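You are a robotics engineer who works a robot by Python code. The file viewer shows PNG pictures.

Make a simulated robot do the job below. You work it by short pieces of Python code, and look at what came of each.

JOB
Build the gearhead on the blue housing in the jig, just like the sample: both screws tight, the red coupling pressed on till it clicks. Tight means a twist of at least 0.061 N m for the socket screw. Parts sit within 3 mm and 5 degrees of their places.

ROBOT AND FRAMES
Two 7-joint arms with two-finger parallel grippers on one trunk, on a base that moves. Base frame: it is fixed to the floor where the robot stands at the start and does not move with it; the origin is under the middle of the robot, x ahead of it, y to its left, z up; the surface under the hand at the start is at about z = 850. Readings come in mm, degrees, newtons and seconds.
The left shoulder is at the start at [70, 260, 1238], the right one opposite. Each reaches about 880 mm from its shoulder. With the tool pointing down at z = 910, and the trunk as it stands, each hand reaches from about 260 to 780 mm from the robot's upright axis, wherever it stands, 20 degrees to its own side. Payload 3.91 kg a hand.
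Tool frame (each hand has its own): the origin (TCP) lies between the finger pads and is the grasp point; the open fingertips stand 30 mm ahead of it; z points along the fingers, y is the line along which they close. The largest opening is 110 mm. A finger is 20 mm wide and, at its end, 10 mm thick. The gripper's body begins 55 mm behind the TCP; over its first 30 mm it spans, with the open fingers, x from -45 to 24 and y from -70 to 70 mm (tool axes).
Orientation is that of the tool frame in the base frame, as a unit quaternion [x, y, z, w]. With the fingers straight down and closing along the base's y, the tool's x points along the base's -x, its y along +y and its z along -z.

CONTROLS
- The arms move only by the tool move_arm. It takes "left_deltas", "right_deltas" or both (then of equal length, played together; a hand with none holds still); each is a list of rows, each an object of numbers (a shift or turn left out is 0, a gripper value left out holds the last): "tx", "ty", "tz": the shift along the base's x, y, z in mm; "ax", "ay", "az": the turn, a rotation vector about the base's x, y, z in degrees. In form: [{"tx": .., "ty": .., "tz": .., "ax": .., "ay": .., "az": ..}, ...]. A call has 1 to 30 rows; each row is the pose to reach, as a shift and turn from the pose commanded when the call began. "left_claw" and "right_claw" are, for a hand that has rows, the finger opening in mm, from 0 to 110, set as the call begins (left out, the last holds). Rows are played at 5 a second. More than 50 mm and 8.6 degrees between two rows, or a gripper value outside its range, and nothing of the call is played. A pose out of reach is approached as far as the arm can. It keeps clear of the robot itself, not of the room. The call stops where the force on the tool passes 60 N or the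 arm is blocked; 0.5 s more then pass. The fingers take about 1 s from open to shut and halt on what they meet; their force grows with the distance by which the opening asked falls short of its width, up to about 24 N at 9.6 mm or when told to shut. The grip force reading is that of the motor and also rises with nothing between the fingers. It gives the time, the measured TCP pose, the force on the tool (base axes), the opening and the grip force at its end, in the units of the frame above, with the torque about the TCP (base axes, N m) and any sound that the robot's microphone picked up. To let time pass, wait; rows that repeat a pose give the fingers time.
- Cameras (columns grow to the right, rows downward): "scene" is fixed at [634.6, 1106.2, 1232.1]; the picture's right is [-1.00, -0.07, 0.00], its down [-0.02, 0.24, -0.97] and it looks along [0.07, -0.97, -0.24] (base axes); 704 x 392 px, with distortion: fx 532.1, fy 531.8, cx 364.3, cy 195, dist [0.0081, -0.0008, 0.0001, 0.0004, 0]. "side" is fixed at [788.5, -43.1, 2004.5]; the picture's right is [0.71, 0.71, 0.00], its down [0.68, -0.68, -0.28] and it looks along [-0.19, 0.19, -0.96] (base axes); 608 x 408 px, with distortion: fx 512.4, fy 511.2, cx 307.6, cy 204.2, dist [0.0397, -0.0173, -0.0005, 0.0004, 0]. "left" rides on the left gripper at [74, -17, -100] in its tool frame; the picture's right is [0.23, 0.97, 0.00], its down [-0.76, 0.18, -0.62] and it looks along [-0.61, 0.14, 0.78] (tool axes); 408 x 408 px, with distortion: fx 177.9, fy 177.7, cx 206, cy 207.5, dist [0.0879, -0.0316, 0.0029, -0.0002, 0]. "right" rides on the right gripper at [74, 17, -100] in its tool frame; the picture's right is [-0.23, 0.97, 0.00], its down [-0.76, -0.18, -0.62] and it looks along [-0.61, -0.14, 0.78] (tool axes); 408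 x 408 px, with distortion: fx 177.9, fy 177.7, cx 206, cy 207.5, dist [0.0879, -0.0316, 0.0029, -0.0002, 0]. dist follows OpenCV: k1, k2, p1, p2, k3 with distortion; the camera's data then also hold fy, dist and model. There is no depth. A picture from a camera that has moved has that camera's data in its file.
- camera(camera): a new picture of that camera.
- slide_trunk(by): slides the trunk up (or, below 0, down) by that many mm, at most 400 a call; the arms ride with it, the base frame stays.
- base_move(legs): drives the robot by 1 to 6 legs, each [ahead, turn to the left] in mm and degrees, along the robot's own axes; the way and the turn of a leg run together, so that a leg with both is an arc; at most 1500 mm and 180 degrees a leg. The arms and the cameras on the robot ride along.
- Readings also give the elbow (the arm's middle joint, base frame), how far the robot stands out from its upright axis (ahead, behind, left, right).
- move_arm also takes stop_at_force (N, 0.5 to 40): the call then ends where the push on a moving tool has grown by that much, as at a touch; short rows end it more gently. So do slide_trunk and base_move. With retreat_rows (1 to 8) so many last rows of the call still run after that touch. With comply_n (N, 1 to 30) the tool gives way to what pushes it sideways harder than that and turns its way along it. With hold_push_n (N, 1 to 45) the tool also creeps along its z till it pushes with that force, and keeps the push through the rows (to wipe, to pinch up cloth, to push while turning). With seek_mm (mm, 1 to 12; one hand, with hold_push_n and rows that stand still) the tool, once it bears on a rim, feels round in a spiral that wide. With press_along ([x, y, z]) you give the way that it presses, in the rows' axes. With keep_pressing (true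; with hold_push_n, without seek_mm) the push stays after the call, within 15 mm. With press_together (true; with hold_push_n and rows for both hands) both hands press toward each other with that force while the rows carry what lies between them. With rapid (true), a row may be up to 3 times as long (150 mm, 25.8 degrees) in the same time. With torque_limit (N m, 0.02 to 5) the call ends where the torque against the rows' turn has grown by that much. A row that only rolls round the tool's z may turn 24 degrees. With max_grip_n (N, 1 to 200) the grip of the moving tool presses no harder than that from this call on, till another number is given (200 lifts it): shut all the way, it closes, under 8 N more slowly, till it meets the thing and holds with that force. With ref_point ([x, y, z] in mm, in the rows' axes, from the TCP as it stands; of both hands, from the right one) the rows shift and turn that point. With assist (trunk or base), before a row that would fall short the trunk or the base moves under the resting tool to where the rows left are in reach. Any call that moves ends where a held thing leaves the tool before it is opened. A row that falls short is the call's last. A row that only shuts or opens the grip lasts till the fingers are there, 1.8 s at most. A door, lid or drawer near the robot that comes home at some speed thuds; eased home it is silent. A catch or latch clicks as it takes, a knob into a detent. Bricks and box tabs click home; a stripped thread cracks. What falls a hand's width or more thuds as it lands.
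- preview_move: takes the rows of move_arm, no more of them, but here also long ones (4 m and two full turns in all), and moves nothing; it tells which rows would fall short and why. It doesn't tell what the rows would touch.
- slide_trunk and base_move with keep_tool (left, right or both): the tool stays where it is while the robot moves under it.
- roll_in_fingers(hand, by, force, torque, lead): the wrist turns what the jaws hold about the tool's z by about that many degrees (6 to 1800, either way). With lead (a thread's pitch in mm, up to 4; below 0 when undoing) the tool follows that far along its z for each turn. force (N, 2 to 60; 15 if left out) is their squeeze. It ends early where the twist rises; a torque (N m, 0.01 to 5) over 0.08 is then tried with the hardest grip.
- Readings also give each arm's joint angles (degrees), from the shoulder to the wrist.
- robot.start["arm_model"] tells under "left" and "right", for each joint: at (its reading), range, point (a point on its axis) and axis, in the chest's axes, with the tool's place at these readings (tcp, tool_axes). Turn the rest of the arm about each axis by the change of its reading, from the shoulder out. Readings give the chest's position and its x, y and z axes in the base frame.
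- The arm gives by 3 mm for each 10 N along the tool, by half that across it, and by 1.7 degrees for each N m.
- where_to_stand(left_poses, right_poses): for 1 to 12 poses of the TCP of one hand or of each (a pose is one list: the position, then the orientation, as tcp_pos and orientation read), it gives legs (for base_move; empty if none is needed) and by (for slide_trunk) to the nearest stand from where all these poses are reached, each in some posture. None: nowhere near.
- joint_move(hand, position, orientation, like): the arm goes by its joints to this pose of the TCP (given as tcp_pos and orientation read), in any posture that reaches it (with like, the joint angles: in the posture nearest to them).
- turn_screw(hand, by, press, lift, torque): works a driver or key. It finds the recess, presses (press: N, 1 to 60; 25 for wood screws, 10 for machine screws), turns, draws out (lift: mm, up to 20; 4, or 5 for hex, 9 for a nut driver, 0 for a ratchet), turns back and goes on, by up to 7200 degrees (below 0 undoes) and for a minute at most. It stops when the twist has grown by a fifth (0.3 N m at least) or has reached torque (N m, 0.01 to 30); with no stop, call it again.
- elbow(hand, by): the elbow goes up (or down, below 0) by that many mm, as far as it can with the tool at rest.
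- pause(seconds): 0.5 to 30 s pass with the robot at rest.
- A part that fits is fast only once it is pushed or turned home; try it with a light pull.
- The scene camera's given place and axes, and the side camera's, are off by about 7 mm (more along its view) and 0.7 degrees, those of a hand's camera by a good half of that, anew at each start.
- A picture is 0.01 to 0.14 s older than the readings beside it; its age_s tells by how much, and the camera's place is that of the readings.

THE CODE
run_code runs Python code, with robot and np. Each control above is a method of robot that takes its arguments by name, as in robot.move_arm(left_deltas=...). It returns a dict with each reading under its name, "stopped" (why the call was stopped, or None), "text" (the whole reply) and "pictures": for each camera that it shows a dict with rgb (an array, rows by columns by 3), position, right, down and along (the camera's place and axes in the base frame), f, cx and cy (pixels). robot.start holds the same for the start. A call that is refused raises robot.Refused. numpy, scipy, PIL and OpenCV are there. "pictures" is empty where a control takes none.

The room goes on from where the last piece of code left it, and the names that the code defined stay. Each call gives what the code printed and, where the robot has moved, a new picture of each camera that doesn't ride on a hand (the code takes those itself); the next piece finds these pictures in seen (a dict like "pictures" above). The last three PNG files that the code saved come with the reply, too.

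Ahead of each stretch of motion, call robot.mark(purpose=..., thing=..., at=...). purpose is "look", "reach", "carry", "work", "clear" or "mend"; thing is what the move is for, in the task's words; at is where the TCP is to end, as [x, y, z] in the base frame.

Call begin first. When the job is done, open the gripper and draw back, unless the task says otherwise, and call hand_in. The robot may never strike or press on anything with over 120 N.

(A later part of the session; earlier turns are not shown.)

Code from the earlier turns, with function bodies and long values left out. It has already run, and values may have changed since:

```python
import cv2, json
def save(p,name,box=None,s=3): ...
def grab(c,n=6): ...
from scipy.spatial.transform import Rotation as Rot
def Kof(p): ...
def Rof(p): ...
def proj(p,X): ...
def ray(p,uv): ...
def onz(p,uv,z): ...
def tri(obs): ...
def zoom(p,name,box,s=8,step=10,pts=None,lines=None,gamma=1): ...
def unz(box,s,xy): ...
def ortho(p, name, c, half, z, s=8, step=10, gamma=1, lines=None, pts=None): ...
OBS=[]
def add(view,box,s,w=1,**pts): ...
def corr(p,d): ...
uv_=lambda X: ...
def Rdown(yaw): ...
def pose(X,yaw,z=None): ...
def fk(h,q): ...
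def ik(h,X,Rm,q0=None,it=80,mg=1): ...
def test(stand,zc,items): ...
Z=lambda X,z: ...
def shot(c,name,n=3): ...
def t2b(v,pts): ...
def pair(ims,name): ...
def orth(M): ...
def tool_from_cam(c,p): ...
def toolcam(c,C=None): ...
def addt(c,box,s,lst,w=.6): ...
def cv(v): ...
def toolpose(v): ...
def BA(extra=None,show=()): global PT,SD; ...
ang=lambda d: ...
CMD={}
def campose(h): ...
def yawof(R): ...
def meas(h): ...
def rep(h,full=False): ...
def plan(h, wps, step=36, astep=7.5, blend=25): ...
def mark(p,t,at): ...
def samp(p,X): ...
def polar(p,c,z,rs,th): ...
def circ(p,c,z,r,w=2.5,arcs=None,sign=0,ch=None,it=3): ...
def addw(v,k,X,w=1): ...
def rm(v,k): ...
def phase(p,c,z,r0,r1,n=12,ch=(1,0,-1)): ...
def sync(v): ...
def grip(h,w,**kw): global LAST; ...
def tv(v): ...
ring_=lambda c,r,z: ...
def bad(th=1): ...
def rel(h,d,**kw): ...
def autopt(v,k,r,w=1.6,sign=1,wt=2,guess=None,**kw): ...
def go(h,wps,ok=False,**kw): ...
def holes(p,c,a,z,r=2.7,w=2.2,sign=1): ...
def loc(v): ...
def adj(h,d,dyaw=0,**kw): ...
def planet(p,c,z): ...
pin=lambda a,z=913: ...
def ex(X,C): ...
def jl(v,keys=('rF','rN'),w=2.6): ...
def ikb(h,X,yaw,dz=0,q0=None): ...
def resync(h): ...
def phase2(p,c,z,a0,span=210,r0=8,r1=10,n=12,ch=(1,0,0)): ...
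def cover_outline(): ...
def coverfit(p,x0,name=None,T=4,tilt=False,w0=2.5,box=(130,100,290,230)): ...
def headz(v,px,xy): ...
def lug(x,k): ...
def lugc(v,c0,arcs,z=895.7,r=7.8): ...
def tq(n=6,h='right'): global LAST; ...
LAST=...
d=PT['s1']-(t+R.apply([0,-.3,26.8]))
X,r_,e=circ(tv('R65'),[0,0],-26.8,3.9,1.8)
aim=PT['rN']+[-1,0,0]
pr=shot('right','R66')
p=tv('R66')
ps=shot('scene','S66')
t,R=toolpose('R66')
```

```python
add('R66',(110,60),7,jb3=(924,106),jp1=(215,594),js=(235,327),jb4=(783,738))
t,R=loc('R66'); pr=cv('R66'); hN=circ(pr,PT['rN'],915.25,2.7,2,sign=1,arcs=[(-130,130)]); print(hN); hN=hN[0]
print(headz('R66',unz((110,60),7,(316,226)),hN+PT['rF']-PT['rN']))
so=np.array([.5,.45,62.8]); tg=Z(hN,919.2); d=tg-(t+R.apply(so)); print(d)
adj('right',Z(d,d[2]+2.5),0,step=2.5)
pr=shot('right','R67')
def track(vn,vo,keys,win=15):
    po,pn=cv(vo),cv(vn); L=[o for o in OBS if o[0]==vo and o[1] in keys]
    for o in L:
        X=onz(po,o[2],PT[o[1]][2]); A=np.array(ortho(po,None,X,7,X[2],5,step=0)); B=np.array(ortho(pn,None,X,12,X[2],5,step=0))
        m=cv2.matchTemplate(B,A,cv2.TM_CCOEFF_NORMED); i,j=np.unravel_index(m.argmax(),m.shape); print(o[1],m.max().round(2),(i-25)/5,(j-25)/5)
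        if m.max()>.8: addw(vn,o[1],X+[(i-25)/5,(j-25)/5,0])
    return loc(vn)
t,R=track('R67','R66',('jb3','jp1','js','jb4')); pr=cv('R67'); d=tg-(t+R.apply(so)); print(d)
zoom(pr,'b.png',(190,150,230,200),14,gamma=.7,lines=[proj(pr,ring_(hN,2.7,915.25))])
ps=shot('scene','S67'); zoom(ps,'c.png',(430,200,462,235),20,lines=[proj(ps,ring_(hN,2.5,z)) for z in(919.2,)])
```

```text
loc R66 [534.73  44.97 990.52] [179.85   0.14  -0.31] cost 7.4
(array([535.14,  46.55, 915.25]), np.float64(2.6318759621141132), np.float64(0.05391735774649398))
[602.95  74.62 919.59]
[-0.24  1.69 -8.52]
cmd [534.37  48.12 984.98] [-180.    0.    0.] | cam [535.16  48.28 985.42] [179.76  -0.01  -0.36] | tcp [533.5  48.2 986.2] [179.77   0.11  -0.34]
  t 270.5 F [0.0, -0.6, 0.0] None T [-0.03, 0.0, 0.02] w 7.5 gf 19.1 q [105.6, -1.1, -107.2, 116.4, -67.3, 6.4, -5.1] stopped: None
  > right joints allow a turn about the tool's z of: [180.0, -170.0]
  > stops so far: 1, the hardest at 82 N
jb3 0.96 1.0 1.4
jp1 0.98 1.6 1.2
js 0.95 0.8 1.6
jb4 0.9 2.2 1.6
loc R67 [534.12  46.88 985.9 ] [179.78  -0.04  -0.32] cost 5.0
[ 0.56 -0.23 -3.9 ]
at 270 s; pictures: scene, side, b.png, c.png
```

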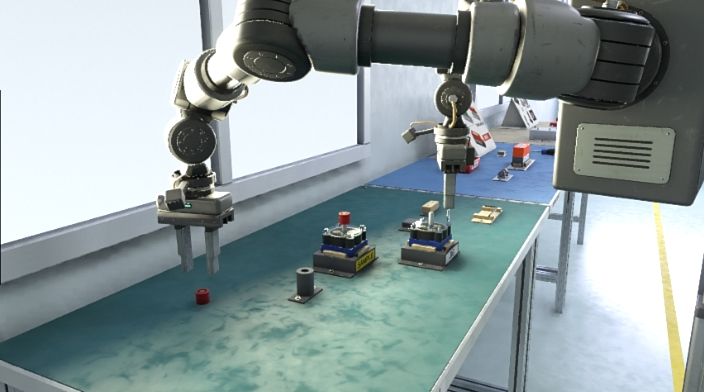

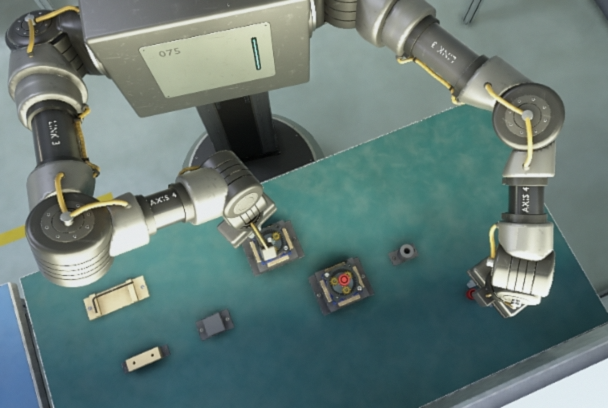

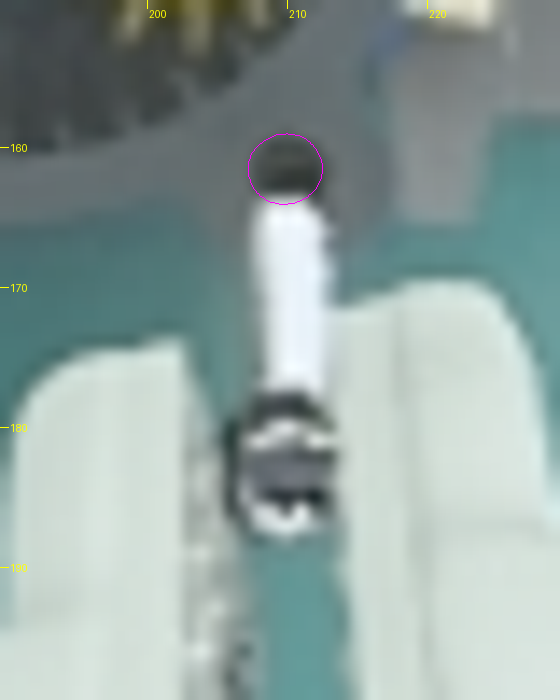

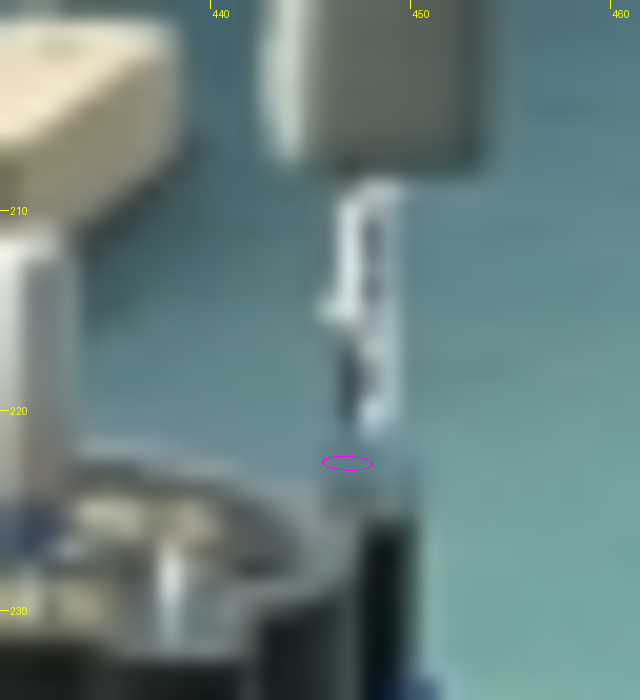

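```python
c0=CMD['right'][0]
go('right',[(c0+[1.3,-.2,-1],None),(c0+[1.3,-.2,-32],None)],step=2,blend=0,stop_at_force=3,ok=True)
pr=shot('right','R68'); t,R=track('R68','R66',('jb3','jp1','js','jb4')); print(t+R.apply(so),hN-(t+R.apply([0,-.3,29])))
p=tv('R68'); zoom(p,'b.png',(190,155,230,200),16,lines=[proj(p,ring_([0,-.3],4.25,-27.8))])
ps=shot('scene','S68'); zoom(ps,'c.png',(430,205,462,240),20)
```

```text
cmd [535.66  47.89 982.73] [179.79   0.    -0.31] | cam [536.37  48.06 983.39] [179.79   0.    -0.31] | tcp [535.3  47.8 982.4] [179.77   0.11  -0.34]
  t 271.8 F [0.4, -0.9, 1.2] None T [-0.01, -0.01, 0.02] w 7.5 gf 18.7 q [105.3, -1.2, -107.4, 115.8, -67.2, 6.3, -5.6] stopped: stopped in row 4 (right hand): the force on the tool changed by as much as was asked; the commanded pose now lies on the row's line, as far along as the tool got
  > right joints allow a turn about the tool's z of: [180.0, -170.0]
  > stops so far: 1, the hardest at 82 N
  > stopped in row 4 (right hand): the force on the tool changed by as much as was asked; the commanded pose now lies on the row's line, as far along as the tool got
jb3 0.97 0.2 1.0
jp1 0.96 -0.2 1.2
js 0.88 0.2 1.2
jb4 0.8 4.2 0.6
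loc R68 [536.07  47.3  983.12] [179.73   0.01  -0.27] cost 2.7
[536.58  47.15 920.32] [ -0.93  -1.19 -38.88]
at 272 s; pictures: scene, side, b.png, c.png
```

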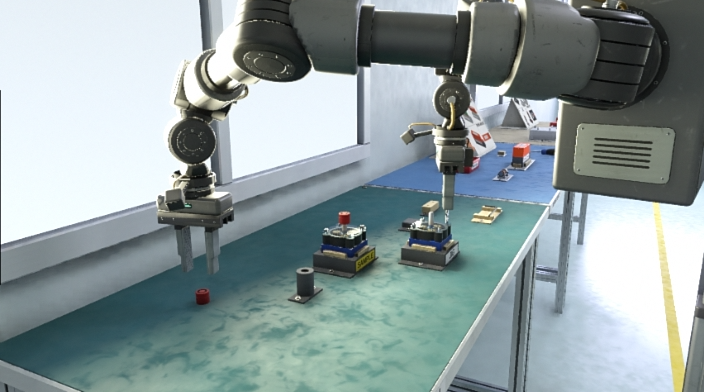

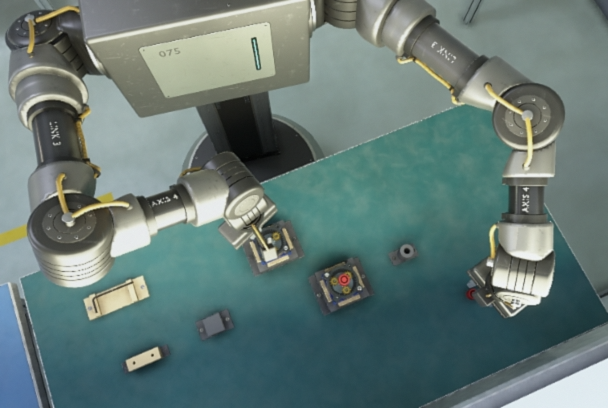

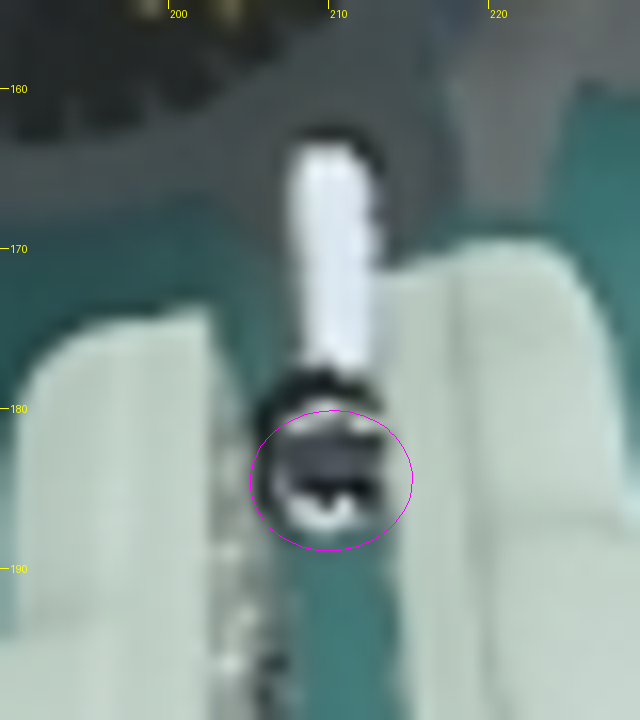

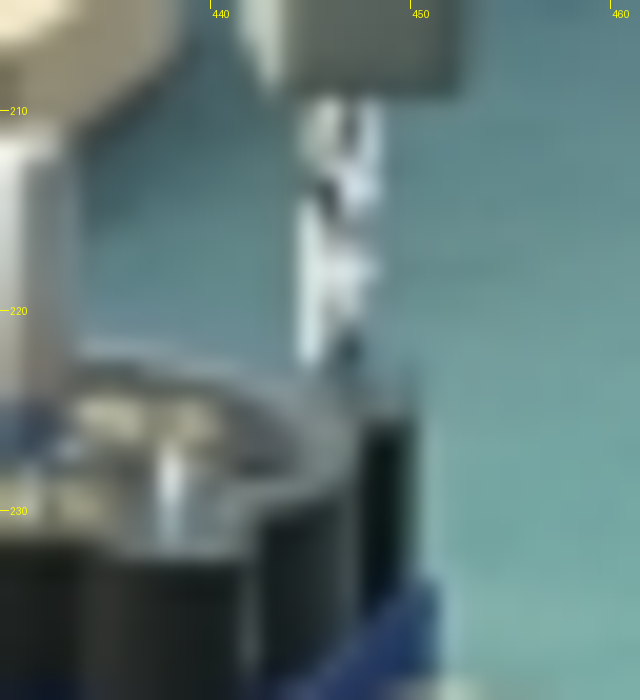

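```python
CMD['right'][1]=Rdown(-180)
rel('right',[-1.1,-.6,.6])
pr=shot('right','R69'); t,R=track('R69','R66',('jb3','jp1','js')); d=tg-(t+R.apply(so)); print(d)
p=tv('R69'); zoom(p,'b.png',(190,155,230,200),16,gamma=.7)
ps=shot('scene','S69'); zoom(ps,'c.png',(430,205,462,240),20,lines=[proj(ps,ring_(hN,2.5,z)) for z in(919.2,)])
```

```text
cmd [534.56  47.29 983.33] [-180.    0.    0.] | cam [535.49  47.89 983.98] [179.83   0.02  -0.36] | tcp [534.1  47.2 984. ] [179.77   0.11  -0.34]
  t 272.3 F [-0.1, -0.5, -0.5] None T [0.02, 0.01, 0.01] w 7.5 gf 18.7 q [105.4, -1.0, -107.4, 116.1, -67.3, 6.3, -5.6] stopped: None
  > right joints allow a turn about the tool's z of: [180.0, -170.0]
  > stops so far: 1, the hardest at 82 N
jb3 0.98 0.4 2.2
jp1 0.95 0.2 2.8
js 0.9 0.2 2.4
loc R69 [535.    45.97 983.49] [179.78   0.04  -0.28] cost 3.3
[-0.39  0.72 -1.48]
at 272 s; pictures: scene, side, b.png, c.png
```

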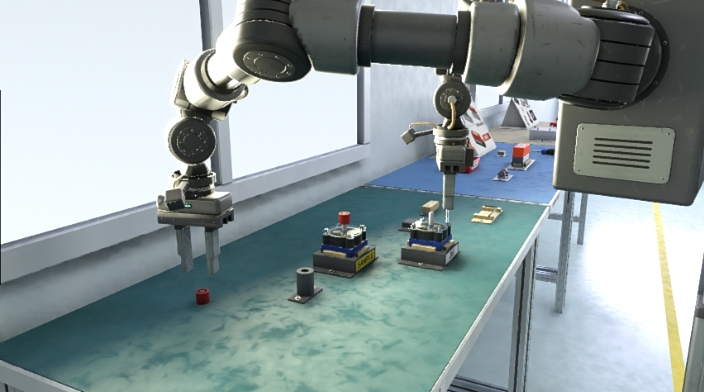

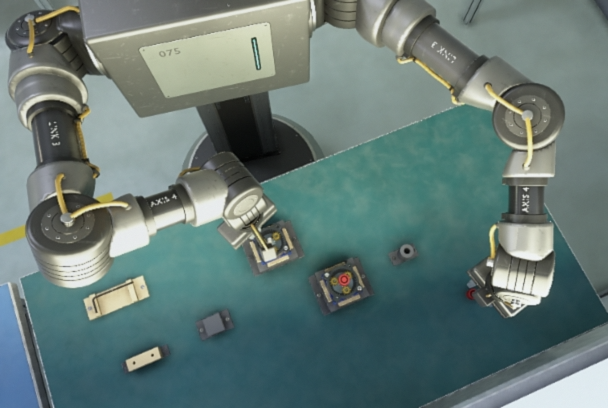

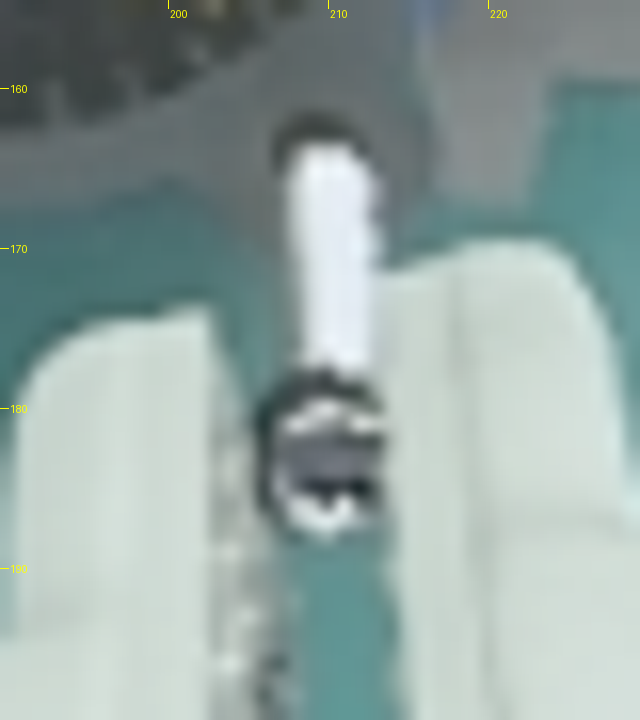

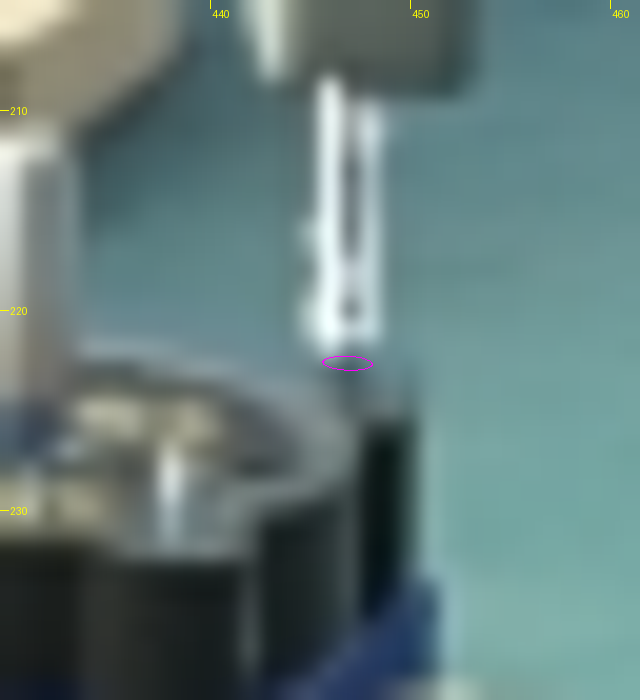

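```python
c0=CMD['right'][0]
go('right',[(c0+[-.2,.1,-1],None),(c0+[-.2,.1,-31],None)],step=2,blend=0,stop_at_force=3.5,ok=True)
pr=shot('right','R70'); t,R=track('R70','R66',('jb3','jp1','js')); print(t+R.apply(so),hN-(t+R.apply([0,-.3,29])))
p=tv('R70'); zoom(p,'b.png',(190,155,230,200),16,gamma=.7,lines=[proj(p,ring_([0,-.3],4.25,-27.8))])
ps=shot('scene','S70'); zoom(ps,'c.png',(430,205,462,240),20)
```

```text
cmd [533.63  46.82 957.03] [179.75   0.01  -0.29] | cam [534.69  47.27 958.08] [179.75   0.01  -0.29] | tcp [533.1  46.6 956.5] [179.77   0.11  -0.34]
  t 276.1 F [-0.2, 0.2, 0.2] None T [0.0, 0.01, -0.01] w 7.5 gf 18.7 q [102.2, -1.6, -109.5, 114.9, -66.7, 2.9, -6.5] stopped: stopped in row 17 (right hand): the force on the tool changed by as much as was asked; the commanded pose now lies on the row's line, as far along as the tool got
  > right joints allow a turn about the tool's z of: [180.0, -170.0]
  > stops so far: 1, the hardest at 82 N
  > stopped in row 17 (right hand): the force on the tool changed by as much as was asked; the commanded pose now lies on the row's line, as far along as the tool got
jb3 0.97 -0.2 0.8
jp1 0.93 0.2 2.6
js 0.82 0.0 3.2
loc R70 [534.34  45.93 955.52] [179.81  -0.01  -0.22] cost 3.8
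[534.83  45.72 892.71] [  0.81   0.2  -11.27]
at 276 s; pictures: scene, side, b.png, c.png
```

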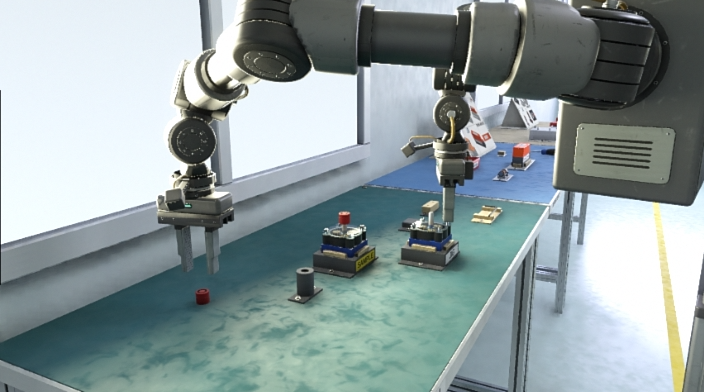

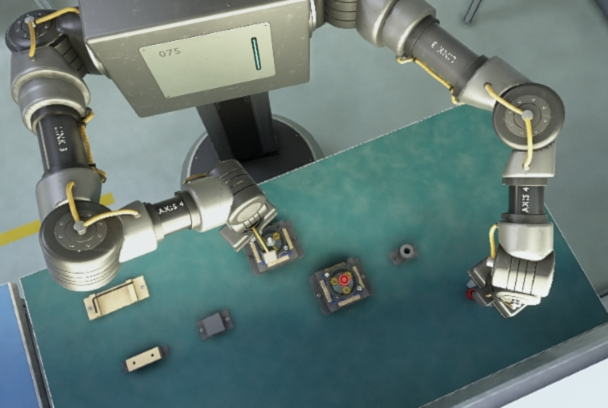

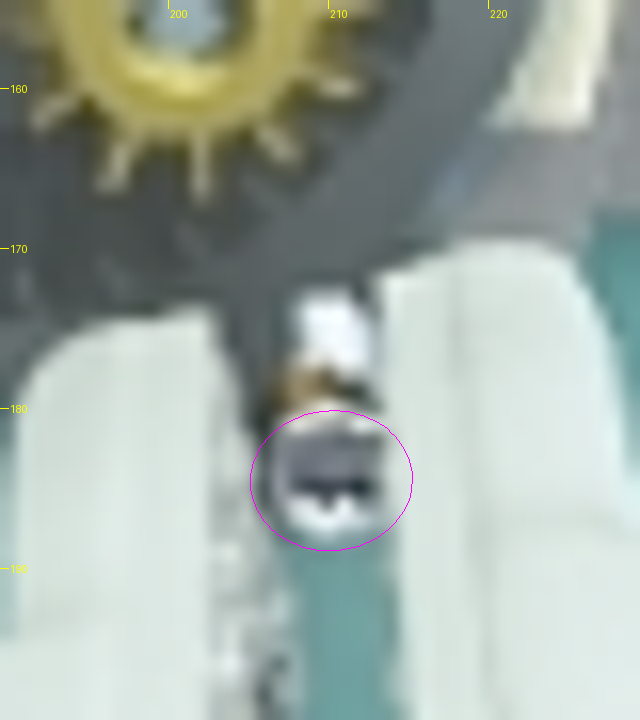

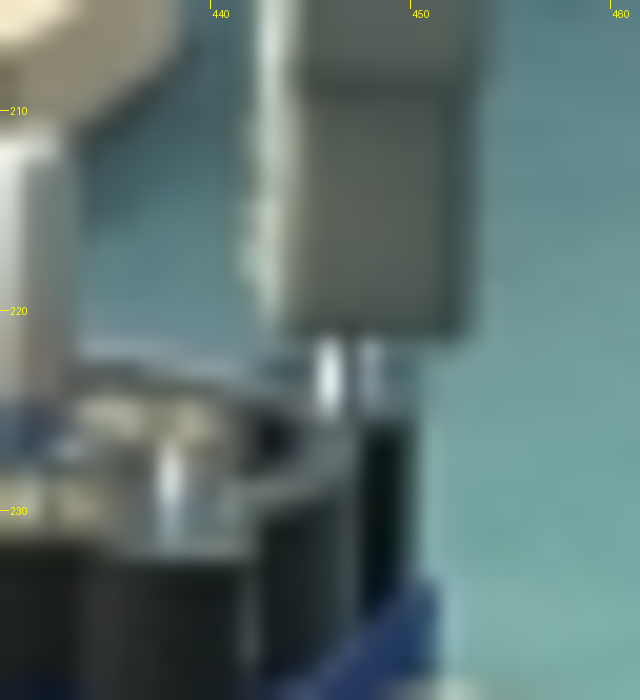

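```python
mark('work','socket screw',Z(hN,952))
rel('right',[.5,0,-.5],max_grip_n=200)
LAST=robot.roll_in_fingers(hand='right',by=1800,force=15,lead=0.8,torque=0.1); resync('right'); rep('right')
pr=shot('right','R71')
zoom(pr,'a.png',(110,60,290,230),6,gamma=.7,pts=proj(pr,[PT[k] for k in('d1t','d2t','jp1','jp2','jb1','jb2','jb3','jb4','js')]))
p=tv('R71'); zoom(p,'b.png',(190,155,230,200),16,gamma=.7,lines=[proj(p,ring_([0,-.3],4.25,-28))])
ps=shot('scene','S71'); zoom(ps,'c.png',(402,200,462,255),15)
```

```text
cmd [534.13  46.82 956.53] [179.75   0.01  -0.29] | cam [534.66  47.31 957.99] [179.74  -0.01  -0.25] | tcp [533.1  46.6 956.5] [179.77   0.11  -0.34]
  t 276.4 F [-0.8, -2.3, 0.7] None T [-0.04, -0.03, 0.02] w 7.5 gf 17.7 q [102.2, -1.7, -109.5, 114.9, -66.7, 2.9, -6.4] stopped: None
  > right joints allow a turn about the tool's z of: [180.0, -170.0]
  > stops so far: 1, the hardest at 82 N
cmd [535.13  45.94 953.19] [18.51 -0.2  -0.34] | cam [535.27  46.89 952.97] [18.5  -0.21 -0.32] | tcp [535.   45.  953.4] [18.53 -0.17 -0.38]
  t 334.1 F [0.0, 1.1, -0.4] [-0.58, 0.14, 0.35] T [-0.01, 0.02, 0.01] w 14.1 gf 0.0 q [92.6, 0.4, -96.0, 113.9, -83.7, -0.3, 153.0] stopped: None
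  > stops so far: 1, the hardest at 82 N
  > fingers rolled: 1600.0
  > strokes: 10
at 334 s; pictures: scene, side, a.png, b.png, c.png
```

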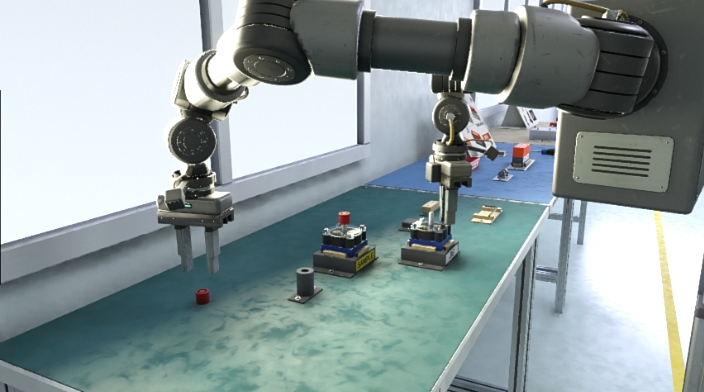

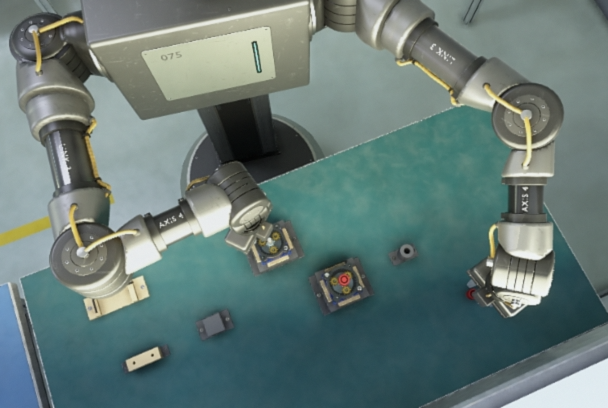

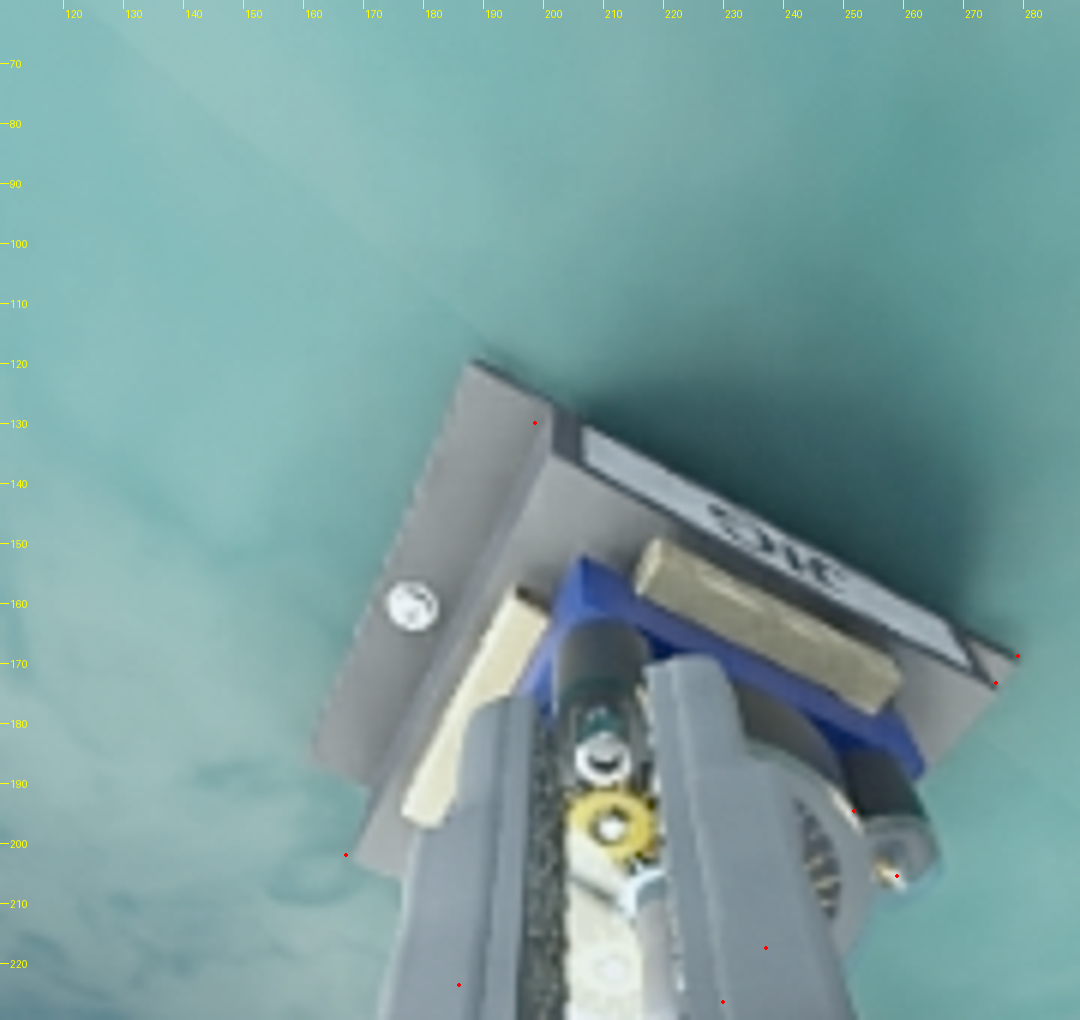

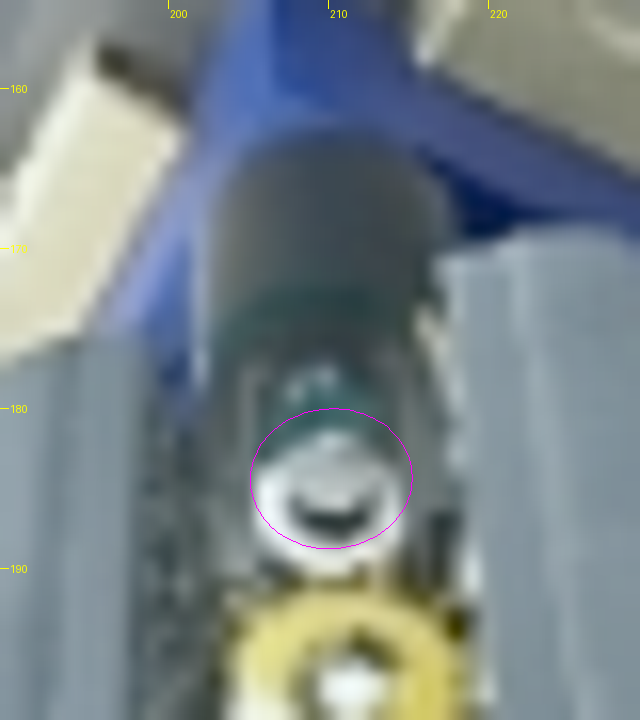

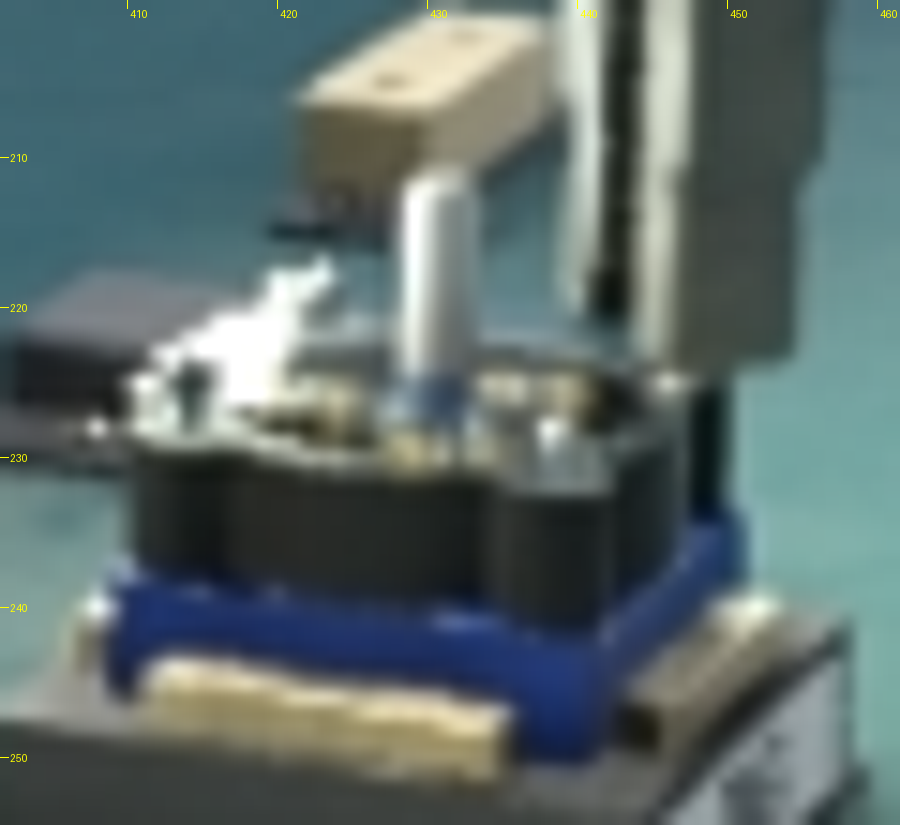

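```python
c=lugc('R71',hN,(160,250)); print(c,headz('R71',unz((190,155),16,(332,499)),c))
LAST=robot.roll_in_fingers(hand='right',by=1100,force=15,lead=0.7,torque=0.1); resync('right'); rep('right')
pr=shot('right','R72')
zoom(pr,'a.png',(110,60,290,230),6,gamma=.7,pts=proj(pr,[PT[k] for k in('d1t','d2t','jp1','jp2','jb1','jb2','jb3','js')]))
p=tv('R72'); zoom(p,'b.png',(190,155,230,200),16,gamma=.7,lines=[proj(p,ring_([0,-.3],4.25,-28))])
ps=shot('scene','S72'); zoom(ps,'c.png',(402,200,462,255),15)
```

```text
[537.08  47.09] [537.14  46.72 924.2 ]
cmd [536.35  46.36 953.42] [138.42   0.04  -0.19] | cam [536.9   46.52 953.93] [138.42   0.02  -0.2 ] | tcp [535.8  46.2 952.9] [138.42   0.07  -0.15]
  t 354.8 F [-0.5, 0.4, -0.1] [-0.5, -0.48, 0.15] T [0.04, 0.0, -0.01] w 13.8 gf 0.1 q [93.3, 0.7, -96.8, 113.7, -82.4, 0.1, 32.7] stopped: it turns too hard, or the strokes slip, at about 0.09 N m
  > stops so far: 1, the hardest at 82 N
  > fingers rolled: 221.0
  > strokes: 4
  > stopped: it turns too hard, or the strokes slip, at about 0.09 N m
at 355 s; pictures: scene, side, a.png, b.png, c.png
```

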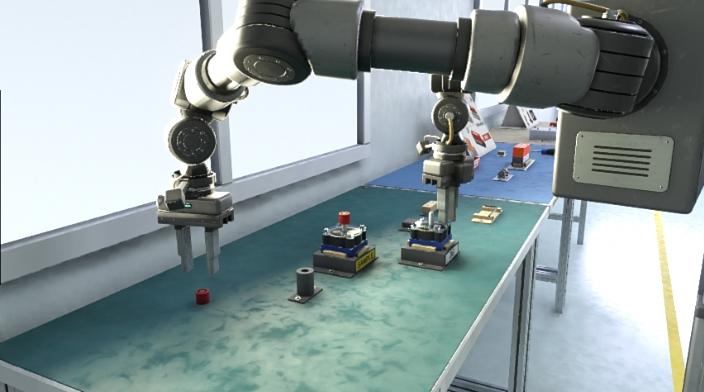

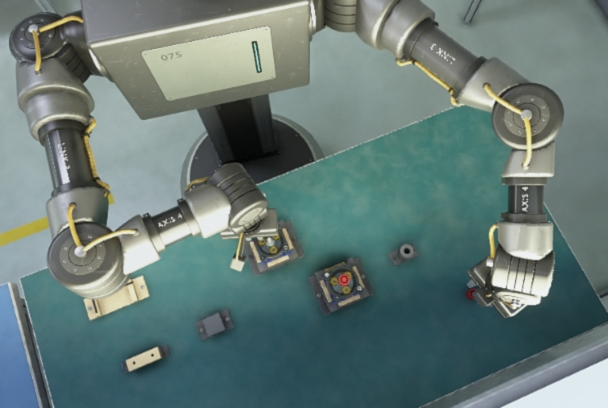

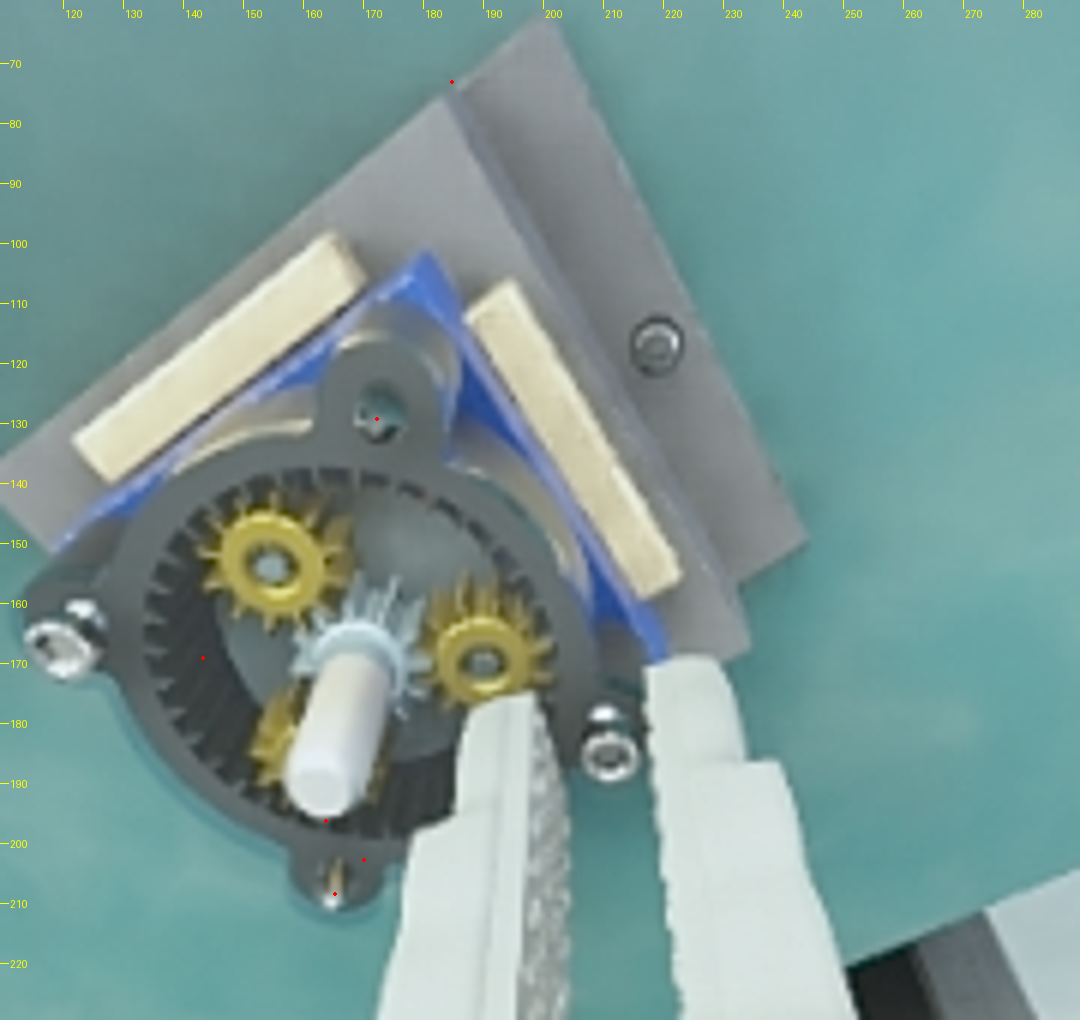

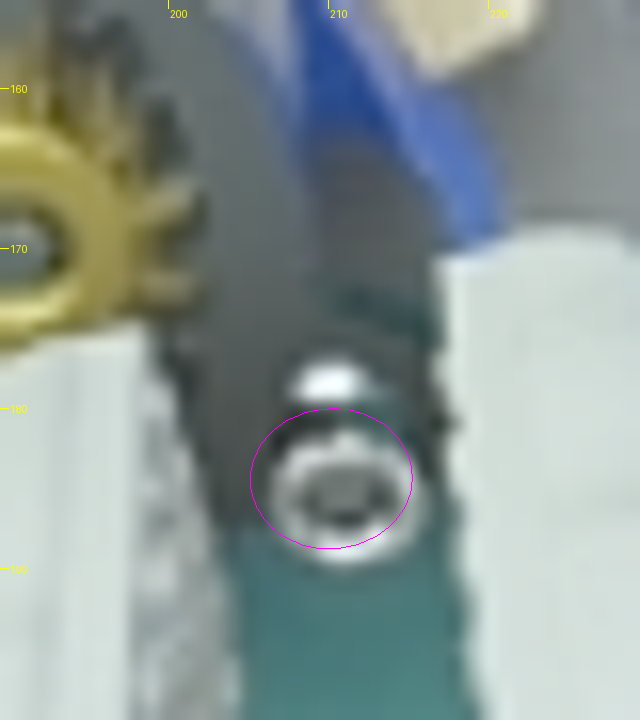

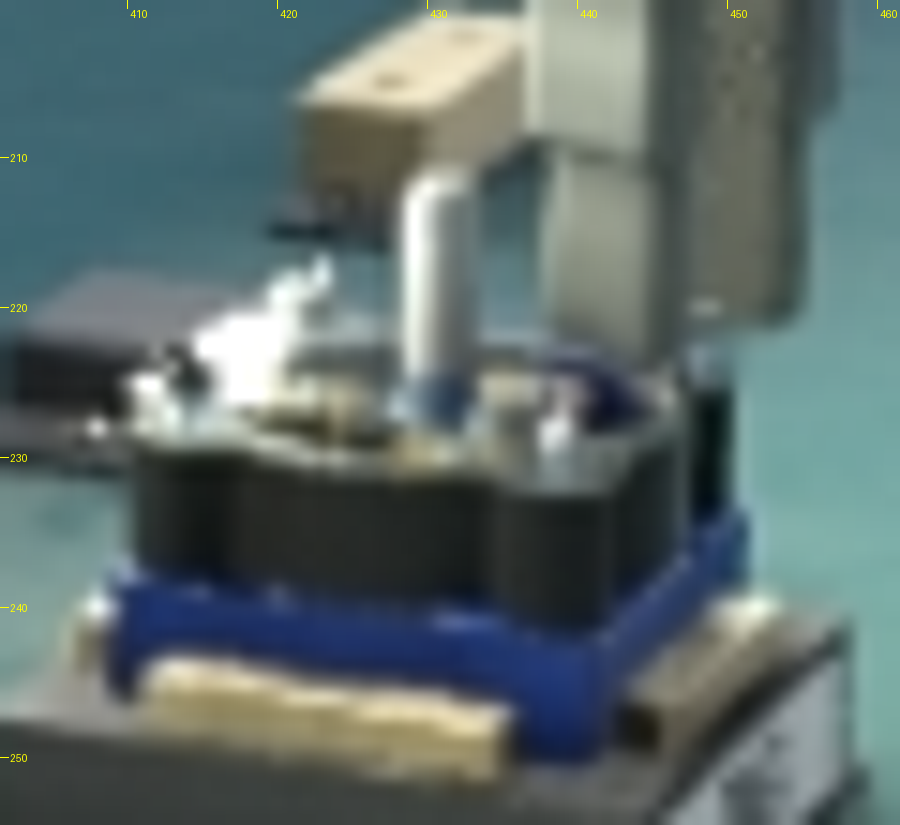

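```python
mark('clear','socket screw',[500,-200,1050])
go('right',[(CMD['right'][0]+[0,0,42],138.4)],claw=24,step=22)
pr=shot('right','R73'); zoom(pr,'a.png',(120,60,270,210),7,gamma=.8,pts=proj(pr,[PT[k] for k in('d1t','d2t','jp1','jp2','jb1','jb2','jb3','js')]))
go('right',[([500,-200,1050],150)],claw=60)
mark('reach','red coupling',Z(PT['cpl'],884))
pl=shot('left','L73'); X,r_,e=circ(pl,PT['cpl'],PT['cpl'][2],8,1.8,sign=1); print(X,r_,e,circ(pl,X,X[2],11.3,1.5,arcs=[(160,380)])); t,R=toolpose('L73'); print(X-t,CMD['left'][0],t)
zoom(pl,'b.png',(170,130,235,185),14,gamma=.7,lines=[proj(pl,ring_(X,11,z)) for z in(X[2],848.2)])
rep('left')
```

```text
cmd [536.35  46.36 995.42] [138.4   0.    0. ] | cam [535.1  46.  997.3] [138.44   0.11  -0.12] | tcp [534.9  46.  996.5] [138.42   0.07  -0.15]
  t 355.8 F [-0.2, 0.3, 0.2] None T [-0.01, 0.0, -0.02] w 23.7 gf 0.0 q [103.0, 0.9, -99.1, 116.4, -76.1, 7.5, 35.2] stopped: None
  > right joints allow a turn about the tool's z of: [130.0, -210.0]
  > stops so far: 1, the hardest at 82 N
cmd [ 500. -200. 1050.] [150.   0.   0.] | cam [ 499.64 -199.41 1050.24] [150.31  -0.12   0.04] | tcp [ 498.5 -199.  1050.5] [150.34   0.     0.  ]
  t 358.1 F [0.1, -1.1, -0.8] None T [0.02, 0.03, -0.01] w 59.6 gf 0.1 q [117.1, 32.6, -114.8, 114.1, -72.2, 16.8, -12.9] stopped: None
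  > right joints allow a turn about the tool's z of: [180.0, -160.0]
  > stops so far: 1, the hardest at 82 N
[960.14 298.18 868.11] 7.780660083866487 0.050072476732701876 (array([959.92, 298.29, 868.11]), np.float64(10.671395310217466), np.float64(0.09743073500317934))
[ -1.14   0.62 -65.71] [959.55 297.12 935.  ] [961.28 297.56 933.82]
cmd [959.55 297.12 935.  ] [-100.    0.    0.] | cam [961.28 297.56 933.82] [-100.04   -0.13   -0.14] | tcp [961.4 297.3 936.5] [-99.98  -0.01  -0.16]
  t 358.1 F [-0.4, -0.4, 0.1] None T [0.0, 0.01, 0.01] w 36.3 gf 0.0 q [100.5, 35.8, -125.3, 64.4, -66.8, 20.1, 51.8] stopped: None
  > right joints allow a turn about the tool's z of: [180.0, -160.0]
  > stops so far: 1, the hardest at 82 N
at 358 s; pictures: scene, side, a.png, b.png
```

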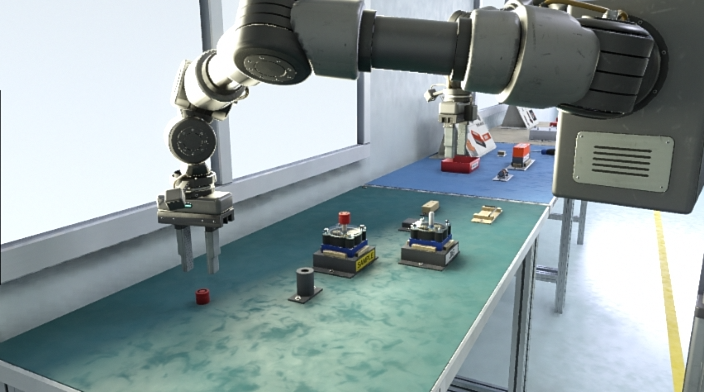

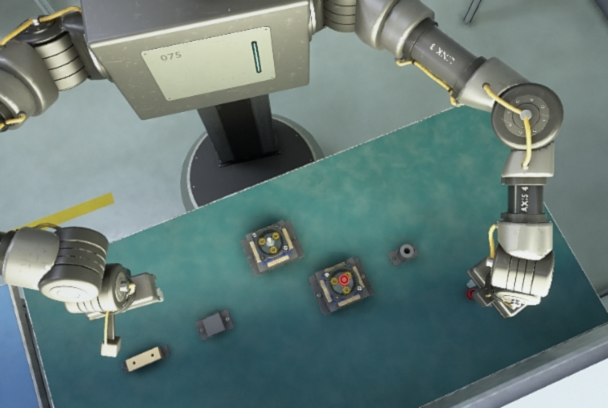

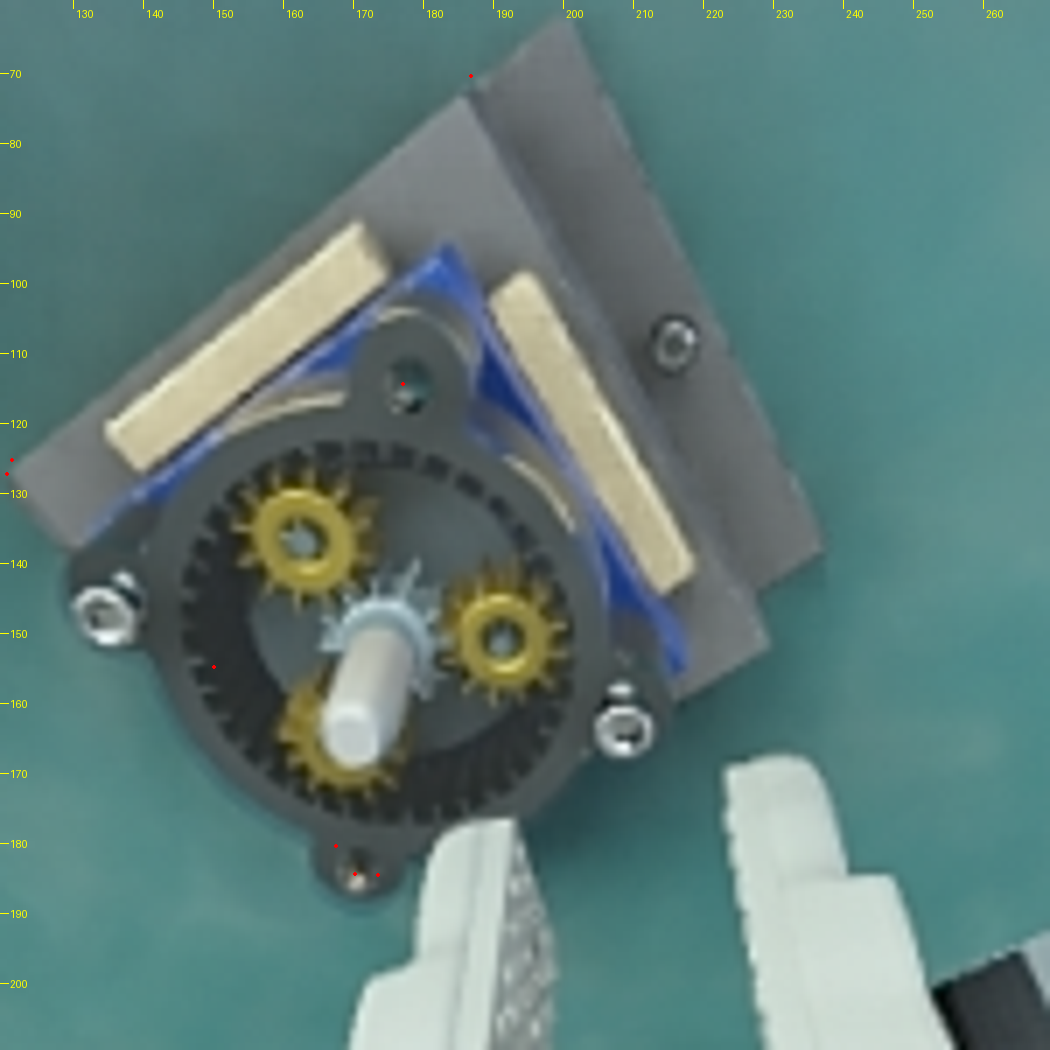

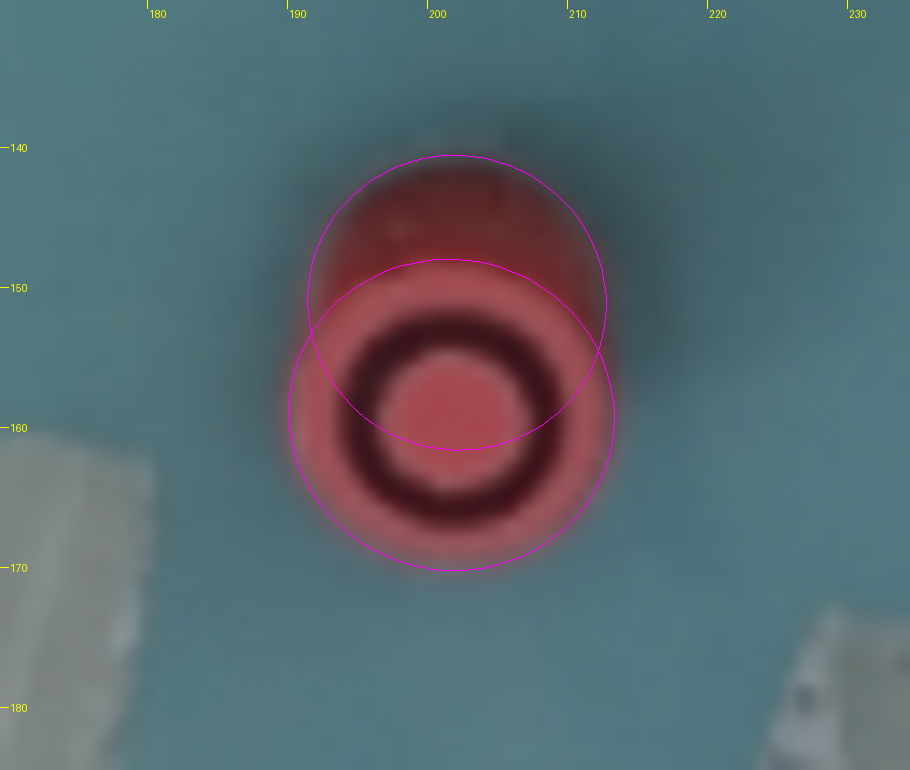

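```python
print(CMD)
p=shot('left','L74')
zoom(p,'l74.png',(104,104,304,304),4)
s=shot('scene','S74')
zoom(s,'s74.png',(0,0,704,392),2)
```

```text
{'left': [array([959.55, 297.12, 935.  ]), Rotation.from_matrix(array([[ 0.17,  0.98,  0.  ],
                            [ 0.98, -0.17,  0.  ],
                            [ 0.  ,  0.  , -1.  ]]))], 'right': [array([ 500., -200., 1050.]), Rotation.from_matrix(array([[ 0.87, -0.5 , -0.  ],
                            [-0.5 , -0.87, -0.  ],
                            [-0.  ,  0.  , -1.  ]]))]}
at 358 s; pictures: l74.png, s74.png
```

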